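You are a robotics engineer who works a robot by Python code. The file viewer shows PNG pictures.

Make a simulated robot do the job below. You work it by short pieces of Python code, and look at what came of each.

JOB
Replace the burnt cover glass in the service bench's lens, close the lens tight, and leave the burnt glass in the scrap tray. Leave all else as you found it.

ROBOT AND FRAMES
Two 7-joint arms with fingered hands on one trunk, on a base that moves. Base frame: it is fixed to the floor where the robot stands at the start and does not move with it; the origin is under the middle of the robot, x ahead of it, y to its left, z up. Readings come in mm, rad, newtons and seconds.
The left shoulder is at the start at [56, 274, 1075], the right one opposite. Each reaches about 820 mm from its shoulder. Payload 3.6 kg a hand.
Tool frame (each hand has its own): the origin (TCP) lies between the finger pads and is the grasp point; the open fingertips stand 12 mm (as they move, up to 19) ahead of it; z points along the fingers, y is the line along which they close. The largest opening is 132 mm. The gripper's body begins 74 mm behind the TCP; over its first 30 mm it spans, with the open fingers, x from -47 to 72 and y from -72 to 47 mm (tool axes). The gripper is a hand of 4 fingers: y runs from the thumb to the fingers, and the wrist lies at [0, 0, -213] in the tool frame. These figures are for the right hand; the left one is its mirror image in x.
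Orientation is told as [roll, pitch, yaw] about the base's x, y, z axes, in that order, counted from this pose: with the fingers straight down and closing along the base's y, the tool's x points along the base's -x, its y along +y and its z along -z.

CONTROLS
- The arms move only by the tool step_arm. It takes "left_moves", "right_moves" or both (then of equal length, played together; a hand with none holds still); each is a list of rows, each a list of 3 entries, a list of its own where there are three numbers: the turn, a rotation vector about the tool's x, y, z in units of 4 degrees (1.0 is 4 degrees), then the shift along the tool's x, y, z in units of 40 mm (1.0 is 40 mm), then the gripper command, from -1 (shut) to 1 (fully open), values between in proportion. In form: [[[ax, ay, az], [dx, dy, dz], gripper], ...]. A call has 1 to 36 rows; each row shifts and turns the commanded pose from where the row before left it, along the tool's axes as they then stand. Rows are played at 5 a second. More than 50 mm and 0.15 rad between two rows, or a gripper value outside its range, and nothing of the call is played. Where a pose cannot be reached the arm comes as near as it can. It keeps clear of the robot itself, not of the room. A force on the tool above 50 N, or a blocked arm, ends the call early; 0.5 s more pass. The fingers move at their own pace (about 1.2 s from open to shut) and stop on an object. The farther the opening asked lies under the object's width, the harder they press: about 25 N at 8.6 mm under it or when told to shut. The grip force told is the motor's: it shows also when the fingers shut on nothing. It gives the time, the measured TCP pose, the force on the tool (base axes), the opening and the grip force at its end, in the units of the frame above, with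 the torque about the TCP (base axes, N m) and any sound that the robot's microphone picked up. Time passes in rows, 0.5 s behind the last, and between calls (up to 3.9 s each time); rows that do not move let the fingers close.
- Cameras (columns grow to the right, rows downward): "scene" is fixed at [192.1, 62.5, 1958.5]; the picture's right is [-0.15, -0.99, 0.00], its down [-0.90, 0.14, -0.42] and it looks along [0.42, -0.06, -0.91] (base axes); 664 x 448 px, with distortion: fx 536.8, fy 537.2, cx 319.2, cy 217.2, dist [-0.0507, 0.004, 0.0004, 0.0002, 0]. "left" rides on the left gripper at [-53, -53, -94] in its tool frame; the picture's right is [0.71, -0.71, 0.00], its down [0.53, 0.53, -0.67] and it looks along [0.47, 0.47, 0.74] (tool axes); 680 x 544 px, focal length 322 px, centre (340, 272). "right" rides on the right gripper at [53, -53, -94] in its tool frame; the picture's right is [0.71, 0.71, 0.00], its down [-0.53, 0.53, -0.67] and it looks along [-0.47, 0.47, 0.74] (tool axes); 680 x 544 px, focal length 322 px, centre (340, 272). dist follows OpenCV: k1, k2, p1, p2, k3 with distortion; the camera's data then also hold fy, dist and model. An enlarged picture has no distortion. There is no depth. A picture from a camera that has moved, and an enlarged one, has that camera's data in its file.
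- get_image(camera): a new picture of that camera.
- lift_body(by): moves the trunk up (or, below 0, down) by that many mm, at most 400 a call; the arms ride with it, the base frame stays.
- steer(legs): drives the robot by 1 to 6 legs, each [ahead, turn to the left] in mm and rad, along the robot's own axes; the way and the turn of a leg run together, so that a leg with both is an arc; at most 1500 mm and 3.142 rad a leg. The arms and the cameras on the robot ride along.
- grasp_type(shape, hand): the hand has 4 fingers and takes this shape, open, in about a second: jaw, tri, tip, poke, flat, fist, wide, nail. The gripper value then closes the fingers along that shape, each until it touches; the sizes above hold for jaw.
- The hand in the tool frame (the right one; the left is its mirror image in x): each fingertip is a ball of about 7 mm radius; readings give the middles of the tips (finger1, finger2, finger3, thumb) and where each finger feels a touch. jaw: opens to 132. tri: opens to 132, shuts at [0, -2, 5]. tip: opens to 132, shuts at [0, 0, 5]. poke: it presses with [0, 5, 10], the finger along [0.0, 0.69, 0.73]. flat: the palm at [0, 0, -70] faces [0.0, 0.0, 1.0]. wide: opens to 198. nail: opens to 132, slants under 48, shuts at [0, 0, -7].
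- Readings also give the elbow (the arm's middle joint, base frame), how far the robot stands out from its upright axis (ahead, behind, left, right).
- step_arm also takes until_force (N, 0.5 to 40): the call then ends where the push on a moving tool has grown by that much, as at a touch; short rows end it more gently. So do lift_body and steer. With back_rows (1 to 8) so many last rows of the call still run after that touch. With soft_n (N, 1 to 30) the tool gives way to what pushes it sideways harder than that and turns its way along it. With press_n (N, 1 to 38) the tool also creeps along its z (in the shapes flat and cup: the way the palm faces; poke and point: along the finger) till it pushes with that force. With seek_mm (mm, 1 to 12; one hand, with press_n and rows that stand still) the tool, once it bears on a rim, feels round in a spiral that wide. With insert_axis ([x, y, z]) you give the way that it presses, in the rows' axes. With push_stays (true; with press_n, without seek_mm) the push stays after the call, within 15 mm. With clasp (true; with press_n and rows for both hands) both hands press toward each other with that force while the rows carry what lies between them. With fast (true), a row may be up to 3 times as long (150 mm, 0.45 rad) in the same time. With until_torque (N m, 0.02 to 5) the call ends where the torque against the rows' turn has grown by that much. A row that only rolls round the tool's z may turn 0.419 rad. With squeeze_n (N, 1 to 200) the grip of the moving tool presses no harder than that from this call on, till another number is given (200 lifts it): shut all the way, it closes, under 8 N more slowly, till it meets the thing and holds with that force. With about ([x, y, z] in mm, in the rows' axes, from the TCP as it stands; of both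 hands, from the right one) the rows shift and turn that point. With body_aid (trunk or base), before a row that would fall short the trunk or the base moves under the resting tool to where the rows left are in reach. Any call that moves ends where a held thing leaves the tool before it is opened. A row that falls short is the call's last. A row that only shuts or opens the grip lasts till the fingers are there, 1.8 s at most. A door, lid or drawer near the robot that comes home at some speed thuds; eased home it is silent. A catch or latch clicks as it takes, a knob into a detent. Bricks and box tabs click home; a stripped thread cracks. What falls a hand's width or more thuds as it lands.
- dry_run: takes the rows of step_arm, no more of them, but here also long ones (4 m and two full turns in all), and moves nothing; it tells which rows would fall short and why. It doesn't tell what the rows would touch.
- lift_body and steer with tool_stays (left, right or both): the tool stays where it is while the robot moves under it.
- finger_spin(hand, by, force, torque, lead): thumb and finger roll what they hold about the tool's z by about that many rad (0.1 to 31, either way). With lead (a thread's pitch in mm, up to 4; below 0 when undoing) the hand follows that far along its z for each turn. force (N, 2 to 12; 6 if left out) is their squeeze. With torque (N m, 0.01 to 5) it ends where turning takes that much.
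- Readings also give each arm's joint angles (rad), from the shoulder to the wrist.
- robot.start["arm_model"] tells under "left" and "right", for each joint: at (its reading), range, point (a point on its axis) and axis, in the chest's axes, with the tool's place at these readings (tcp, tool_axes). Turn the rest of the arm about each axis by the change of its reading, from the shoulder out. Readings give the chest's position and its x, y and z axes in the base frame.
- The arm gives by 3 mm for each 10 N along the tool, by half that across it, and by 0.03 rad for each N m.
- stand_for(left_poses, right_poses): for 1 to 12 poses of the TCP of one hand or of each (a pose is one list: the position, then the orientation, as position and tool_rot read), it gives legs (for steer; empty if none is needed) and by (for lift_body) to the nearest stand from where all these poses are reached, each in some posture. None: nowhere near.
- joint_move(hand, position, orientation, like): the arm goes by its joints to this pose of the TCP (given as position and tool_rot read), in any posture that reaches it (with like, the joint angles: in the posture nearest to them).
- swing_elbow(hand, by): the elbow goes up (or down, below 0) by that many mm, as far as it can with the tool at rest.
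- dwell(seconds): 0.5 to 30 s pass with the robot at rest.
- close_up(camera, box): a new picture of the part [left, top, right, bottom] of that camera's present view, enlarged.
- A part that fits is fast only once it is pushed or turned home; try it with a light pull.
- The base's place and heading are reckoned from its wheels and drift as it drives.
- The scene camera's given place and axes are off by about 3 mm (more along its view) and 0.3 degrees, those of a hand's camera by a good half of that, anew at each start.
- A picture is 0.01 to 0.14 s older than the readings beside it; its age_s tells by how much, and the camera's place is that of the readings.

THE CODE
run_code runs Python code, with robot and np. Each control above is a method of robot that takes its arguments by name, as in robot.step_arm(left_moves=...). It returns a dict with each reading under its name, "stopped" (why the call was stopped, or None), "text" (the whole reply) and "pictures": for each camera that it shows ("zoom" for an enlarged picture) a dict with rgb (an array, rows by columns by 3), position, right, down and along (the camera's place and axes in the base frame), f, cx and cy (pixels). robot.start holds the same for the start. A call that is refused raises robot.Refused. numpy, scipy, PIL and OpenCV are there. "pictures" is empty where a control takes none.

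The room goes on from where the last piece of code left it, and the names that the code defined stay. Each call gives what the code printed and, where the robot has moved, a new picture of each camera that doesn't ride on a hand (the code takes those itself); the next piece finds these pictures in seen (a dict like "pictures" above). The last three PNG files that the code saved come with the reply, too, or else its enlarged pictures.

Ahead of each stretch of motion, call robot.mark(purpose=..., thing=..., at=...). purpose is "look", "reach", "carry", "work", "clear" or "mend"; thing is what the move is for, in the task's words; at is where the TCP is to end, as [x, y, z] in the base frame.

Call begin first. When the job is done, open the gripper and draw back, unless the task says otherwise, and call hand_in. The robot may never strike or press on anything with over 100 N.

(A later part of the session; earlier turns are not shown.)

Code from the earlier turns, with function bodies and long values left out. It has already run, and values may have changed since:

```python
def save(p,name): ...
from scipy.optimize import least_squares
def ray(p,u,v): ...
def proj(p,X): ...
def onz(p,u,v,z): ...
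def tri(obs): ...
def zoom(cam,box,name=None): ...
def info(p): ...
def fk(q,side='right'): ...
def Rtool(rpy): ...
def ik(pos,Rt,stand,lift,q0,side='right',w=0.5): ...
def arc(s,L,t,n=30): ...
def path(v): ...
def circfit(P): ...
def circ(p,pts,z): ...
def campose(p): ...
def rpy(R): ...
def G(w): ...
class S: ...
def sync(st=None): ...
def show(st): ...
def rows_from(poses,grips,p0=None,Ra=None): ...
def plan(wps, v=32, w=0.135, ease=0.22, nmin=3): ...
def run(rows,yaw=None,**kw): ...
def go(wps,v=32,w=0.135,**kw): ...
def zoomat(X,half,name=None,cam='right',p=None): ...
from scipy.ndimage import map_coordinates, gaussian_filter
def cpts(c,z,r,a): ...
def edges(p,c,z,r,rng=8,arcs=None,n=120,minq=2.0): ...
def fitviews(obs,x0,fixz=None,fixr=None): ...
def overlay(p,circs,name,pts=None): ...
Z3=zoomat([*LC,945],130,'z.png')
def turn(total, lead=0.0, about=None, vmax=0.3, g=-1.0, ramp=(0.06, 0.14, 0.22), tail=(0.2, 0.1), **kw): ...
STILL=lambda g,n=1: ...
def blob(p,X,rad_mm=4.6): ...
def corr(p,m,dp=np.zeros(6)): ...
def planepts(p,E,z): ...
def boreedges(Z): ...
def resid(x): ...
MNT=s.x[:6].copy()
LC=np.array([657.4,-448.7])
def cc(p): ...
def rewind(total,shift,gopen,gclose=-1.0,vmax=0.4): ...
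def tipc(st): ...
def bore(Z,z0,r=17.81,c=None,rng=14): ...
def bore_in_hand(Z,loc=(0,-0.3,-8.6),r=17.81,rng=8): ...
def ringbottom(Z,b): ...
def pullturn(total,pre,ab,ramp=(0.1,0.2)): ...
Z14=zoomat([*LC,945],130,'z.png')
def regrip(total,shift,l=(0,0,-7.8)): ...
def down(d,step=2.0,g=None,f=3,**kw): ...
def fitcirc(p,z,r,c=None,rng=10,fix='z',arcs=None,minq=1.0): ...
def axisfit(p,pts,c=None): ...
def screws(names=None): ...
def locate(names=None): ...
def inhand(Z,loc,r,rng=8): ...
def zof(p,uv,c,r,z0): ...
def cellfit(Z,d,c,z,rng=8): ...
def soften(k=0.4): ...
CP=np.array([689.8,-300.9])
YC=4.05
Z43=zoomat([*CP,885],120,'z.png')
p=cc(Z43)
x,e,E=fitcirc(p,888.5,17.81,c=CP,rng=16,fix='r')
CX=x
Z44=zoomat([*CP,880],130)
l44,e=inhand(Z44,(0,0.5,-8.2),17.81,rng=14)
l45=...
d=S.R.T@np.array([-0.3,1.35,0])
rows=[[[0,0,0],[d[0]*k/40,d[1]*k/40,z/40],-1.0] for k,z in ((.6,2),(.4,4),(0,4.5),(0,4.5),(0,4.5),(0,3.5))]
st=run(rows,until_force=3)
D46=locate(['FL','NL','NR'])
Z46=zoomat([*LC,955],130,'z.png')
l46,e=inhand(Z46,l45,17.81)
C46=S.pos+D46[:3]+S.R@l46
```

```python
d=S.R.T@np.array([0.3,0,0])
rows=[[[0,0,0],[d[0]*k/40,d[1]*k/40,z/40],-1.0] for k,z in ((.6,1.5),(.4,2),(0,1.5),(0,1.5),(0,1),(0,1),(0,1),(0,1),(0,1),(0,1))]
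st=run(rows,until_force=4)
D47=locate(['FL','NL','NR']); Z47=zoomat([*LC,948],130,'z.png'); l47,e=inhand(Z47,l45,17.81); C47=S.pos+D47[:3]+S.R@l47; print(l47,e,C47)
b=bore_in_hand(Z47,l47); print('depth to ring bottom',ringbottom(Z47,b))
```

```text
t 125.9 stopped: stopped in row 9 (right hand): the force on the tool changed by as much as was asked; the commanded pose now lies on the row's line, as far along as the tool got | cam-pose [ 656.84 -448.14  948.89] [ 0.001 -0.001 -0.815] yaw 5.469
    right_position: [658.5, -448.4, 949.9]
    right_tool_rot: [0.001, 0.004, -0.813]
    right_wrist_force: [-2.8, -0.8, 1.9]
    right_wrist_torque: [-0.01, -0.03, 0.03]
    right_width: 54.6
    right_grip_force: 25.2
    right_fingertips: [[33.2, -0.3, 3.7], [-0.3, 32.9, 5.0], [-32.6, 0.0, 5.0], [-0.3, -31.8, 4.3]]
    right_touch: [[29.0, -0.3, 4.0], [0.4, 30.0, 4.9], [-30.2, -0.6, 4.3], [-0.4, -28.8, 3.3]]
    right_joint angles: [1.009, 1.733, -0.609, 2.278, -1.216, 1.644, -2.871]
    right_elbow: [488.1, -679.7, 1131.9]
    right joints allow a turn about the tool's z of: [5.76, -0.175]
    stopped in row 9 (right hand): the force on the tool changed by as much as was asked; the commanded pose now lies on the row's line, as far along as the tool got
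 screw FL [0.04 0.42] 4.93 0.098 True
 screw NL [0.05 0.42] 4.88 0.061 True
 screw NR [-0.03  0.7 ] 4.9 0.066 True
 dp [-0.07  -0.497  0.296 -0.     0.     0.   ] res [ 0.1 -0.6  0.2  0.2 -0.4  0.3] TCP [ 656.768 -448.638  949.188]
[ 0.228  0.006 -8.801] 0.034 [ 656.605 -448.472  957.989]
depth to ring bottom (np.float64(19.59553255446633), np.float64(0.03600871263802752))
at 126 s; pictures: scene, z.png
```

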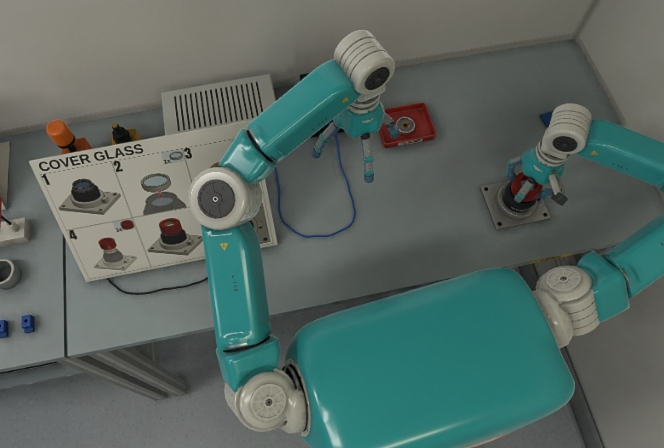

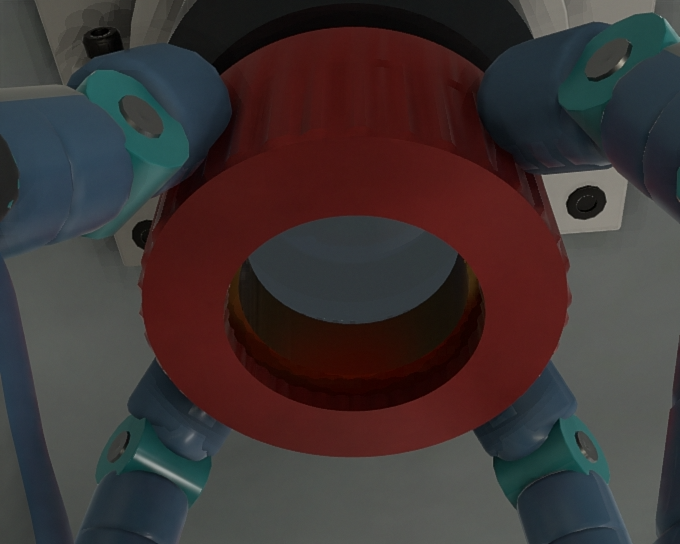

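```python
def ringbottom2(Z,b):
    p=cc(Z); im=gaussian_filter(np.asarray(Z['rgb'],float),(0.8,0.8,0))[...,2]
    u0,v0=proj(p,b[0])[0]; pts=[]
    for u in range(int(u0-70),int(u0+71),4):
        col=im[int(v0-35):int(v0+60),u]; g=-np.gradient(col); i=g.argmax()
        if 0<i<len(g)-1: pts.append((u,int(v0-35)+i+0.5*(g[i-1]-g[i+1])/(g[i-1]-2*g[i]+g[i+1])))
    E=np.array(pts)
    s=least_squares(lambda x:np.linalg.norm(planepts(p,E,x[0])[:,:2]-b[0][:2],axis=1)-17.8,[b[0][2]-17],loss='soft_l1',f_scale=.1); return round(b[0][2]-s.x[0],2),round(np.median(np.abs(s.fun)),2)
print('closed at first',ringbottom2(Z3,bore_in_hand(Z3,(.5,-3.1,-8.3))),'2.75 turns out',ringbottom2(Z14,bore_in_hand(Z14,(0,-.2,-6.8))),'now',ringbottom2(Z47,b))
def screw(total,pre,ab,tq,shift=(0,0,0),vmax=0.36,**kw2):
    rows,kw=turn(total,1.0,ab,ramp=(0.08,0.14,0.25),vmax=vmax); d=S.R.T@np.array(shift,float)
    for i,k in enumerate((.6,.4)): rows[i][1]=[rows[i][1][0]+d[0]*k/40,rows[i][1][1]+d[1]*k/40,rows[i][1][2]+pre*k/40]
    q0=S.st['right_joint angles'][6]; y0=S.yaw
    st=robot.step_arm(right_moves=rows,until_torque=tq,**kw,**kw2); S.g=-1; S.yaw=y0-(st['right_joint angles'][6]-q0); sync(st); S.st=st; show(st)
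    return st,y0-S.yaw
robot.mark(purpose='work',thing='lens cap',at=[*LC,948])
st,a=screw(5.72,0.8,[0.1,0.1,0],0.35,shift=(-0.35,-0.1,0)); IN=a
Z=zoomat([*LC,948],130,'z.png'); b=bore_in_hand(Z,l47); print(IN,b[1],ringbottom2(Z,b))
```

```text
closed at first (np.float64(16.74), np.float64(0.08)) 2.75 turns out (np.float64(19.55), np.float64(0.08)) now (np.float64(19.64), np.float64(0.08))
t 130.0 stopped: None | cam-pose [ 656.88 -447.78  949.02] [-0.001 -0.002 -0.253] yaw -0.253
    right_position: [657.5, -448.9, 949.8]
    right_tool_rot: [0.002, -0.002, -0.251]
    right_wrist_force: [0.1, -0.4, 4.3]
    right_wrist_torque: [0.03, 0.02, 0.07]
    right_width: 55.0
    right_grip_force: 25.4
    right_fingertips: [[33.2, -0.3, 3.7], [0.4, 32.5, 4.1], [-32.6, 0.0, 5.0], [-0.3, -31.8, 4.3]]
    right_touch: [[29.4, 0.3, 4.4], [-0.5, 30.6, 4.3], [-30.0, 0.4, 5.3], [-0.3, -28.6, 4.0]]
    right_joint angles: [1.239, 1.778, -0.873, 2.292, -1.206, 1.588, 2.833]
    right_elbow: [483.6, -676.4, 1150.2]
    right joints allow a turn about the tool's z of: [0.175, -5.76]
5.721476088987569 [ 0.054  0.024 -8.952] (np.float64(18.82), np.float64(0.08))
at 130 s; pictures: scene, z.png
```

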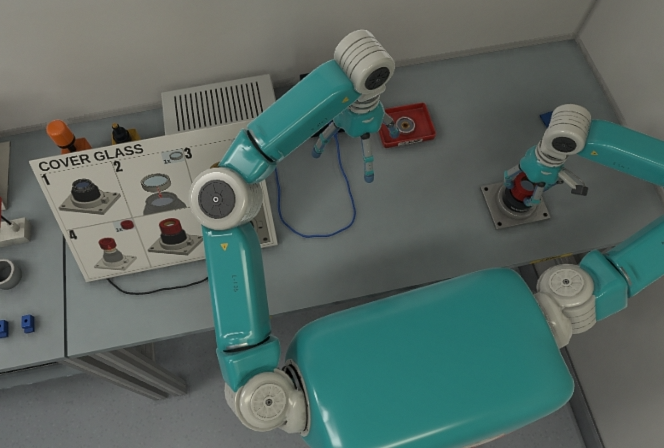

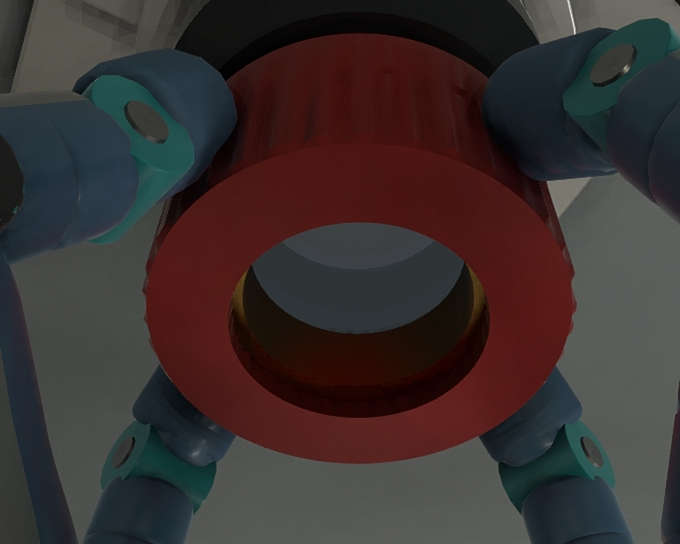

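```python
def regrip2(total,shift,l=(0,0,-8.3)):
    robot.mark(purpose='reach',thing='lens cap',at=(S.pos+shift).round(1).tolist())
    st=run(rewind(-total,shift,G(76)),yaw=S.yaw+total)
    Z=zoomat([*LC,945],130); b=bore_in_hand(Z,l,rng=12); print(b[1],b[2],tipc(st),ringbottom2(Z,b)); return b
b=regrip2(5.72,[0,0,1.0])
robot.mark(purpose='work',thing='lens cap',at=[*LC,947])
st,a=screw(5.72,0.5,[b[1][0],b[1][1],0],0.35); IN+=a
Z=zoomat([*LC,948],130,'z.png'); b=bore_in_hand(Z,b[1]); print(IN,b[1],ringbottom2(Z,b))
```

```text
t 137.4 stopped: None | cam-pose [ 656.96 -447.81  946.21] [-0.003  0.003 -0.811] yaw 5.472
    right_position: [658.2, -448.2, 948.2]
    right_tool_rot: [-0.002, 0.003, -0.811]
    right_wrist_force: [-0.2, 0.4, -0.3]
    right_mean force: [0.41, 0.46, 0.05]
    right_wrist_torque: [0.02, -0.01, -0.05]
    right_width: 54.4
    right_grip_force: 24.7
    right_fingertips: [[33.2, -0.3, 3.7], [0.3, 32.9, 5.0], [-32.6, 0.0, 5.0], [-0.3, -31.8, 4.3]]
    right_touch: [[30.3, 0.2, 4.7], [-0.4, 29.4, 5.0], [-29.4, 0.1, 4.6], [-0.7, -28.6, 4.4]]
    right_joint angles: [1.011, 1.733, -0.609, 2.279, -1.215, 1.648, -2.871]
    right_elbow: [489.4, -681.5, 1129.6]
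    right joints allow a turn about the tool's z of: [5.76, -0.175]
[  0.49    0.091 -10.557] 0.022144254201755587 [0.3  0.55] (np.float64(18.8), np.float64(0.08))
t 141.6 stopped: None | cam-pose [ 658.2  -447.3   945.74] [-0.002  0.003 -0.249] yaw -0.249
    right_position: [658.6, -448.6, 946.5]
    right_tool_rot: [-0.005, 0.004, -0.249]
    right_wrist_force: [1.2, -1.1, 0.4]
    right_wrist_torque: [0.0, 0.0, 0.03]
    right_width: 54.4
    right_grip_force: 24.3
    right_fingertips: [[33.2, -0.3, 3.7], [0.3, 32.9, 5.0], [-32.6, 0.0, 5.0], [-0.3, -31.8, 4.3]]
    right_touch: [[30.2, -0.2, 4.6], [-1.1, 30.0, 5.0], [-29.2, -0.3, 5.6], [0.5, -28.8, 5.0]]
    right_joint angles: [1.173, 1.766, -0.806, 2.288, -1.211, 1.6, 2.834]
    right_elbow: [482.4, -675.5, 1143.8]
    right joints allow a turn about the tool's z of: [0.175, -5.76]
11.442242449824029 [  0.48    0.027 -10.712] (np.float64(17.86), np.float64(0.09))
at 142 s; pictures: scene, z.png
```

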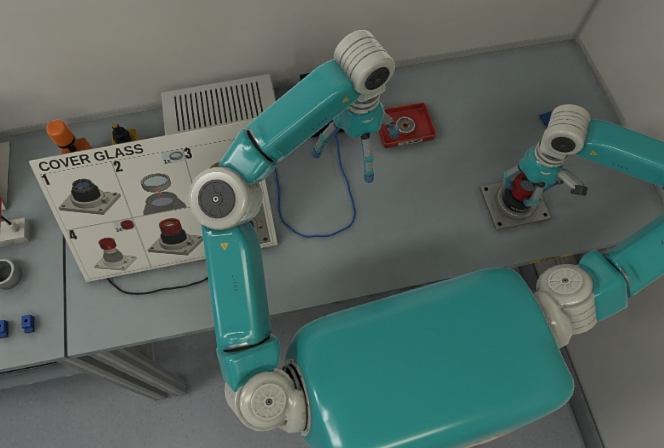

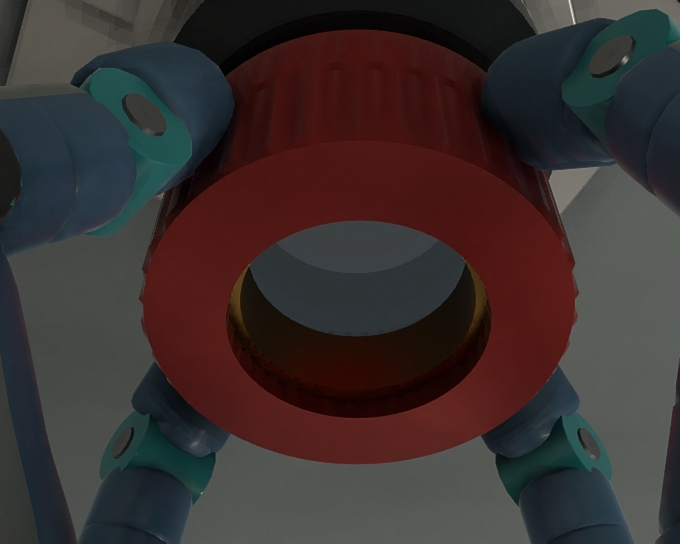

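```python
b=regrip2(5.72,[0,0,1.2],l=(0.3,0,-9.6))
robot.mark(purpose='work',thing='lens cap',at=[*LC,946])
st,a=screw(5.72,0.3,[b[1][0],b[1][1],0],0.35); IN+=a
Z=zoomat([*LC,948],130,'z.png'); b=bore_in_hand(Z,b[1]); print(IN,b[1],ringbottom2(Z,b))
```

```text
t 148.3 stopped: None | cam-pose [ 656.27 -450.03  946.18] [-0.002 -0.    -0.813] yaw 5.47
    right_position: [658.7, -448.8, 946.6]
    right_tool_rot: [-0.003, 0.0, -0.812]
    right_wrist_force: [-0.1, 0.5, 0.5]
    right_mean force: [0.25, 0.06, 0.05]
    right_wrist_torque: [0.04, -0.01, 0.02]
    right_width: 54.6
    right_grip_force: 24.4
    right_fingertips: [[33.2, -0.3, 3.7], [0.3, 32.9, 5.0], [-32.4, -0.1, 3.0], [-0.3, -31.8, 4.3]]
    right_touch: [[29.6, -0.3, 3.9], [-0.5, 29.7, 5.2], [-29.7, 0.4, 4.1], [0.2, -29.0, 4.0]]
    right_joint angles: [1.08, 1.751, -0.682, 2.281, -1.208, 1.632, -2.876]
    right_elbow: [485.9, -676.5, 1135.2]
    right joints allow a turn about the tool's z of: [5.76, -0.175]
[  0.833  -0.104 -10.586] 0.02689357943688009 [0.4  0.55] (np.float64(17.83), np.float64(0.08))
t 152.5 stopped: None | cam-pose [ 656.41 -448.85  945.35] [-0.002  0.001 -0.252] yaw -0.252
    right_position: [658.3, -449.5, 945.0]
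    right_tool_rot: [-0.001, 0.0, -0.251]
    right_wrist_force: [1.1, 0.3, -0.3]
    right_wrist_torque: [-0.02, -0.03, 0.05]
    right_width: 54.7
    right_grip_force: 24.9
    right_fingertips: [[33.2, -0.3, 3.7], [0.3, 32.9, 5.0], [-32.4, -0.1, 3.0], [-0.3, -31.8, 4.3]]
    right_touch: [[29.0, -0.2, 3.9], [0.0, 30.1, 5.5], [-28.8, -0.6, 4.7], [-0.1, -28.8, 4.3]]
    right_joint angles: [1.204, 1.77, -0.848, 2.293, -1.216, 1.587, 2.836]
    right_elbow: [479.1, -678.2, 1145.6]
    right joints allow a turn about the tool's z of: [0.175, -5.76]
17.164508131878065 [  0.737  -0.059 -10.602] (np.float64(16.97), np.float64(0.07))
at 152 s; pictures: scene, z.png
```

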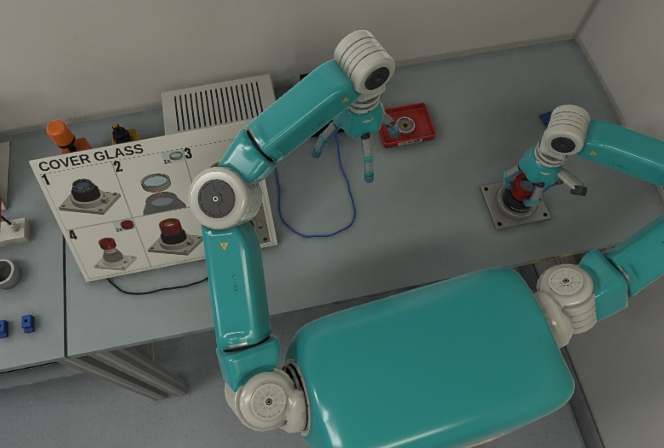

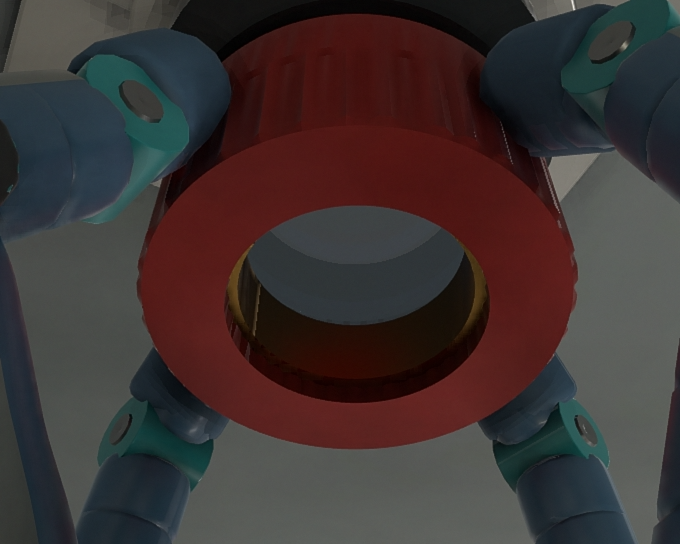

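```python
b=regrip2(2.8,[0,0,0.8],l=(0.3,0,-9.8))
robot.mark(purpose='work',thing='lens cap',at=[*LC,945.5])
def tighten(steps,tq,ab):
    rows=[[[0,0,float(x/np.radians(4))],[0,0,float(x/(2*np.pi)/40)],-1.0] for x in steps]
    q0=S.st['right_joint angles'][6]; y0=S.yaw
    st=robot.step_arm(right_moves=rows,until_torque=tq,about=[float(ab[0]),float(ab[1]),0.0]); S.yaw=y0-(st['right_joint angles'][6]-q0); sync(st); S.st=st; show(st)
    return st,y0-S.yaw
st,a=tighten([.08,.16,.22,.22,.16,.1]+[.07]*26,0.6,b[1]); IN+=a
Z50=zoomat([*LC,948],130,'z.png'); b=bore_in_hand(Z50,b[1]); print(a,IN,b[1],ringbottom2(Z50,b))
```

```text
t 157.6 stopped: None | cam-pose [ 659.91 -447.04  945.1 ] [ 0.003 -0.001  2.549] yaw 2.549
    right_position: [658.7, -447.6, 945.9]
    right_tool_rot: [0.005, 0.0, 2.547]
    right_wrist_force: [0.9, 0.2, -0.5]
    right_mean force: [-0.07, -0.11, -0.32]
    right_wrist_torque: [-0.04, -0.01, 0.05]
    right_width: 53.5
    right_grip_force: 25.4
    right_fingertips: [[32.2, -0.2, 4.8], [0.3, 32.9, 5.0], [-33.2, 0.0, 4.7], [0.4, -32.0, 4.6]]
    right_touch: [[28.6, -0.2, 4.6], [-0.2, 30.0, 6.3], [-30.5, 0.2, 5.4], [0.5, -28.7, 4.9]]
    right_joint angles: [1.171, 1.763, -0.789, 2.286, -1.208, 1.611, 0.042]
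    right_elbow: [481.0, -677.8, 1139.3]
    right joints allow a turn about the tool's z of: [2.967, -2.967]
[ -0.138   0.356 -10.536] 0.02370695552049895 [-0.5   0.45] (np.float64(16.92), np.float64(0.07))
t 162.3 stopped: stopped in row 19 (right hand): the torque grew by the amount asked; the commanded pose is now the measured one | cam-pose [ 658.58 -449.05  943.93] [-0.001  0.     0.807] yaw 0.807
    right_position: [658.6, -449.2, 944.9]
    right_tool_rot: [-0.001, 0.002, 0.809]
    right_wrist_force: [1.2, -0.9, 2.0]
    right_wrist_torque: [-0.01, 0.0, 0.51]
    right_width: 53.5
    right_grip_force: 24.6
    right_fingertips: [[32.2, -0.2, 4.8], [0.3, 32.9, 5.0], [-33.2, 0.0, 4.7], [0.4, -32.0, 4.6]]
    right_touch: [[28.7, -0.5, 4.4], [0.6, 29.3, 4.9], [-29.6, -0.2, 4.7], [0.6, -29.5, 5.2]]
    right_joint angles: [1.216, 1.775, -0.859, 2.292, -1.213, 1.585, 1.772]
    right_elbow: [481.6, -677.8, 1146.8]
    right joints allow a turn about the tool's z of: [1.222, -4.712]
    stopped in row 19 (right hand): the torque grew by the amount asked; the commanded pose is now the measured one
1.7414687163987392 18.905976848276804 [ -0.209   0.389 -10.559] (np.float64(16.74), np.float64(0.08))
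at 162 s; pictures: scene, z.png
```

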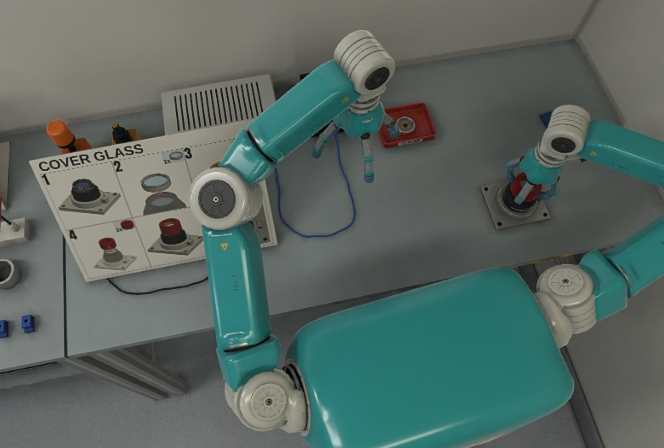

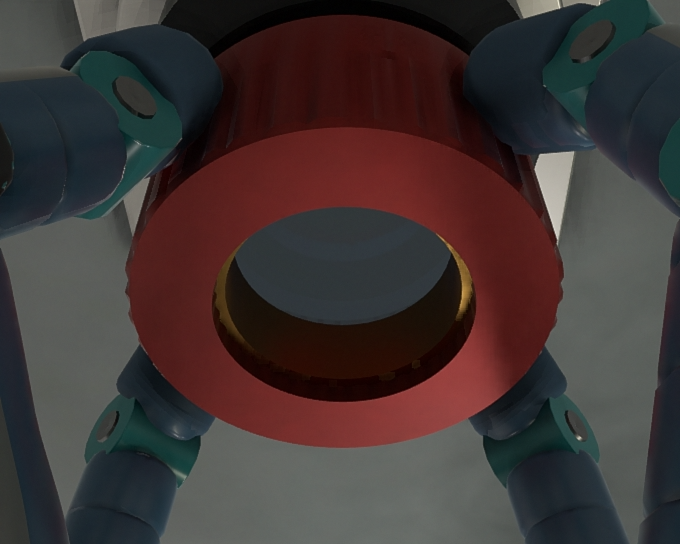

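```python
robot.mark(purpose='work',thing='lens cap',at=[*LC,945])
st,a=tighten([.012]*14,0.35,b[1]); IN+=a
Z51=zoomat([*LC,948],130,'z.png'); b=bore_in_hand(Z51,b[1]); print(a,IN,b[1],ringbottom2(Z51,b))
```

```text
t 163.4 stopped: stopped in row 4 (right hand): the torque grew by the amount asked; the commanded pose is now the measured one | cam-pose [ 658.56 -449.05  943.93] [0.001 0.002 0.806] yaw 0.806
    right_position: [658.6, -449.2, 944.8]
    right_tool_rot: [0.001, 0.004, 0.808]
    right_wrist_force: [0.6, -1.2, 3.0]
    right_wrist_torque: [-0.02, -0.05, 0.51]
    right_width: 53.5
    right_grip_force: 25.4
    right_fingertips: [[32.2, -0.2, 4.8], [0.3, 32.9, 5.0], [-33.2, 0.0, 4.7], [0.4, -32.0, 4.6]]
    right_touch: [[29.1, -0.1, 5.4], [-0.1, 30.3, 5.1], [-29.5, -0.4, 4.7], [0.0, -29.2, 5.1]]
    right_joint angles: [1.215, 1.773, -0.857, 2.29, -1.211, 1.587, 1.773]
    right_elbow: [483.5, -679.5, 1143.7]
    right joints allow a turn about the tool's z of: [1.222, -4.712]
    stopped in row 4 (right hand): the torque grew by the amount asked; the commanded pose is now the measured one
0.001474450326922394 18.907451298603725 [ -0.181   0.396 -10.597] (np.float64(16.74), np.float64(0.08))
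at 163 s; pictures: scene, z.png
```

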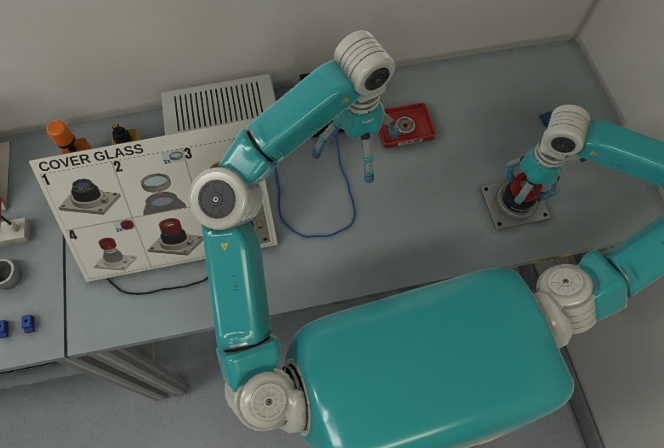

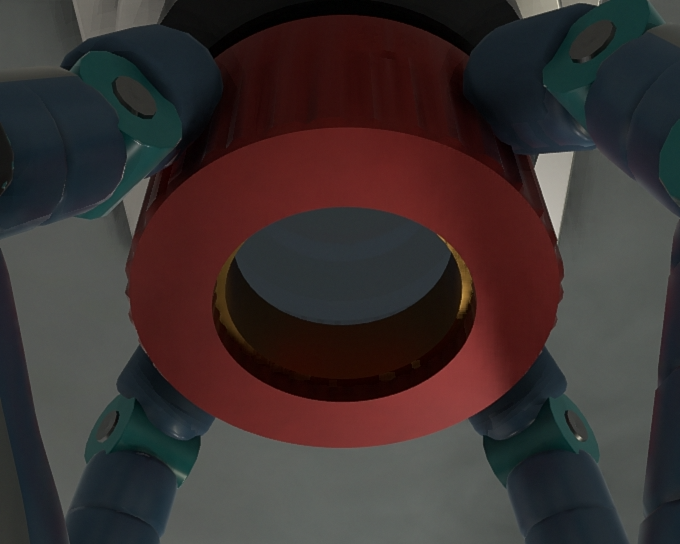

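```python
p0=S.pos.copy(); Yf=S.yaw
robot.mark(purpose='clear',thing='lens cap',at=[p0[0]-8,p0[1],1045])
S.g=G(84); soften()
rows,Q=plan([(p0[0],p0[1],980,Yf,G(104)),(p0[0]-8,p0[1],1045,Yf,1.0)],v=24)
st=run(STILL(G(80))+rows)
R52=S.pic; save(R52,'r.png'); Z52=zoomat([*LC,930],110,'z.png')
D52=locate(); x,e,E=fitcirc(corr(Z52,MNT,D52),954.4,17.81,rng=8,fix='r'); print('cap top',x,e)
ZF=zoom('scene',[350,70,610,245],'zs.png')
```

```text
t 166.3 stopped: None | cam-pose [ 651.14 -448.74 1045.83] [0.002 0.003 0.789] yaw 0.789
    right_position: [651.1, -449.0, 1046.4]
    right_tool_rot: [0.001, 0.001, 0.787]
    right_wrist_force: [0.3, 0.2, 0.0]
    right_wrist_torque: [-0.02, 0.02, 0.01]
    right_width: 131.7
    right_grip_force: 0.0
    right_fingertips: [[73.0, 0.0, 6.2], [-0.3, 73.2, 5.2], [-73.3, -0.3, 4.8], [0.2, -72.5, 5.6]]
    right_joint angles: [1.417, 1.728, -0.719, 2.14, -1.014, 1.88, 1.824]
    right_elbow: [495.5, -667.9, 1156.4]
    right joints allow a turn about the tool's z of: [1.222, -4.887]
 screw FR [1.02 0.59] 4.83 0.059 True
 screw FL [-1.45 -0.81] 7.04 0.922 False
 screw NL [0.89 0.9 ] 4.85 0.088 True
 screw NR [0.8  0.68] 4.82 0.058 True
 dp [-0.882 -0.57  -0.511 -0.     0.     0.   ] res [ 0.1  0.2  0.2 -0.2 -0.1 -0.2] TCP [ 650.263 -449.31  1045.316]
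cap top [ 657.446 -448.383  953.951   17.81 ] 0.071
at 166 s; pictures: scene, r.png, z.png, zs.png
```

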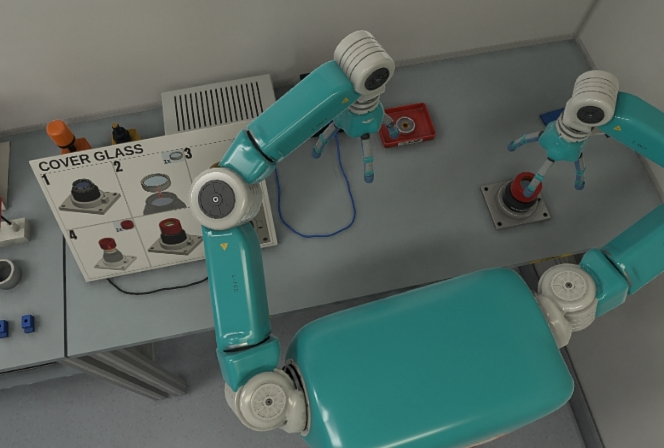

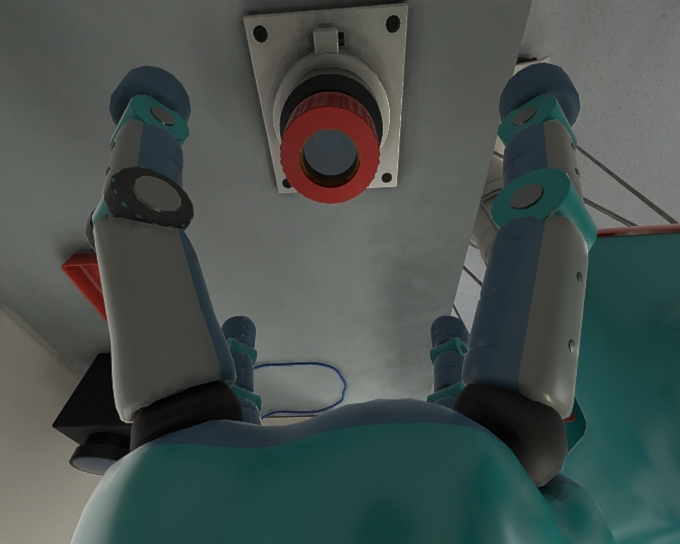

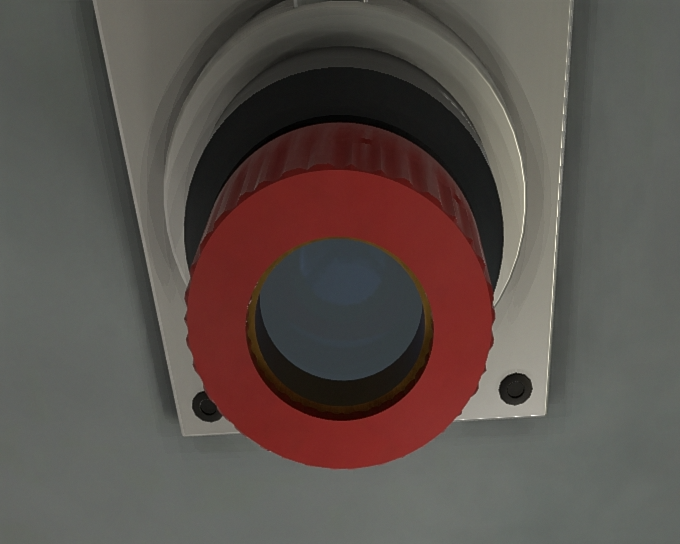

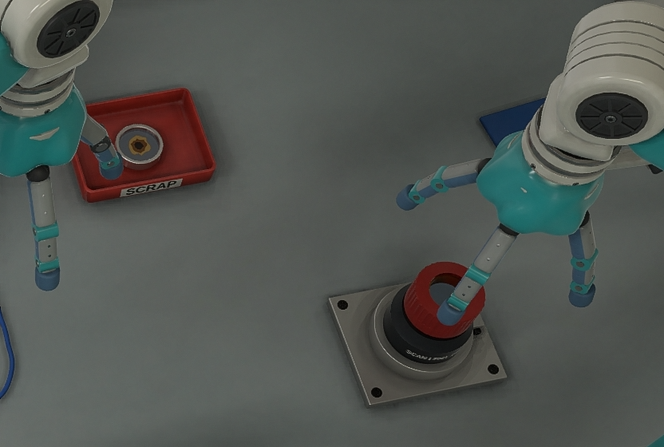

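Request:
hand_in()

```text
Handed in.
```

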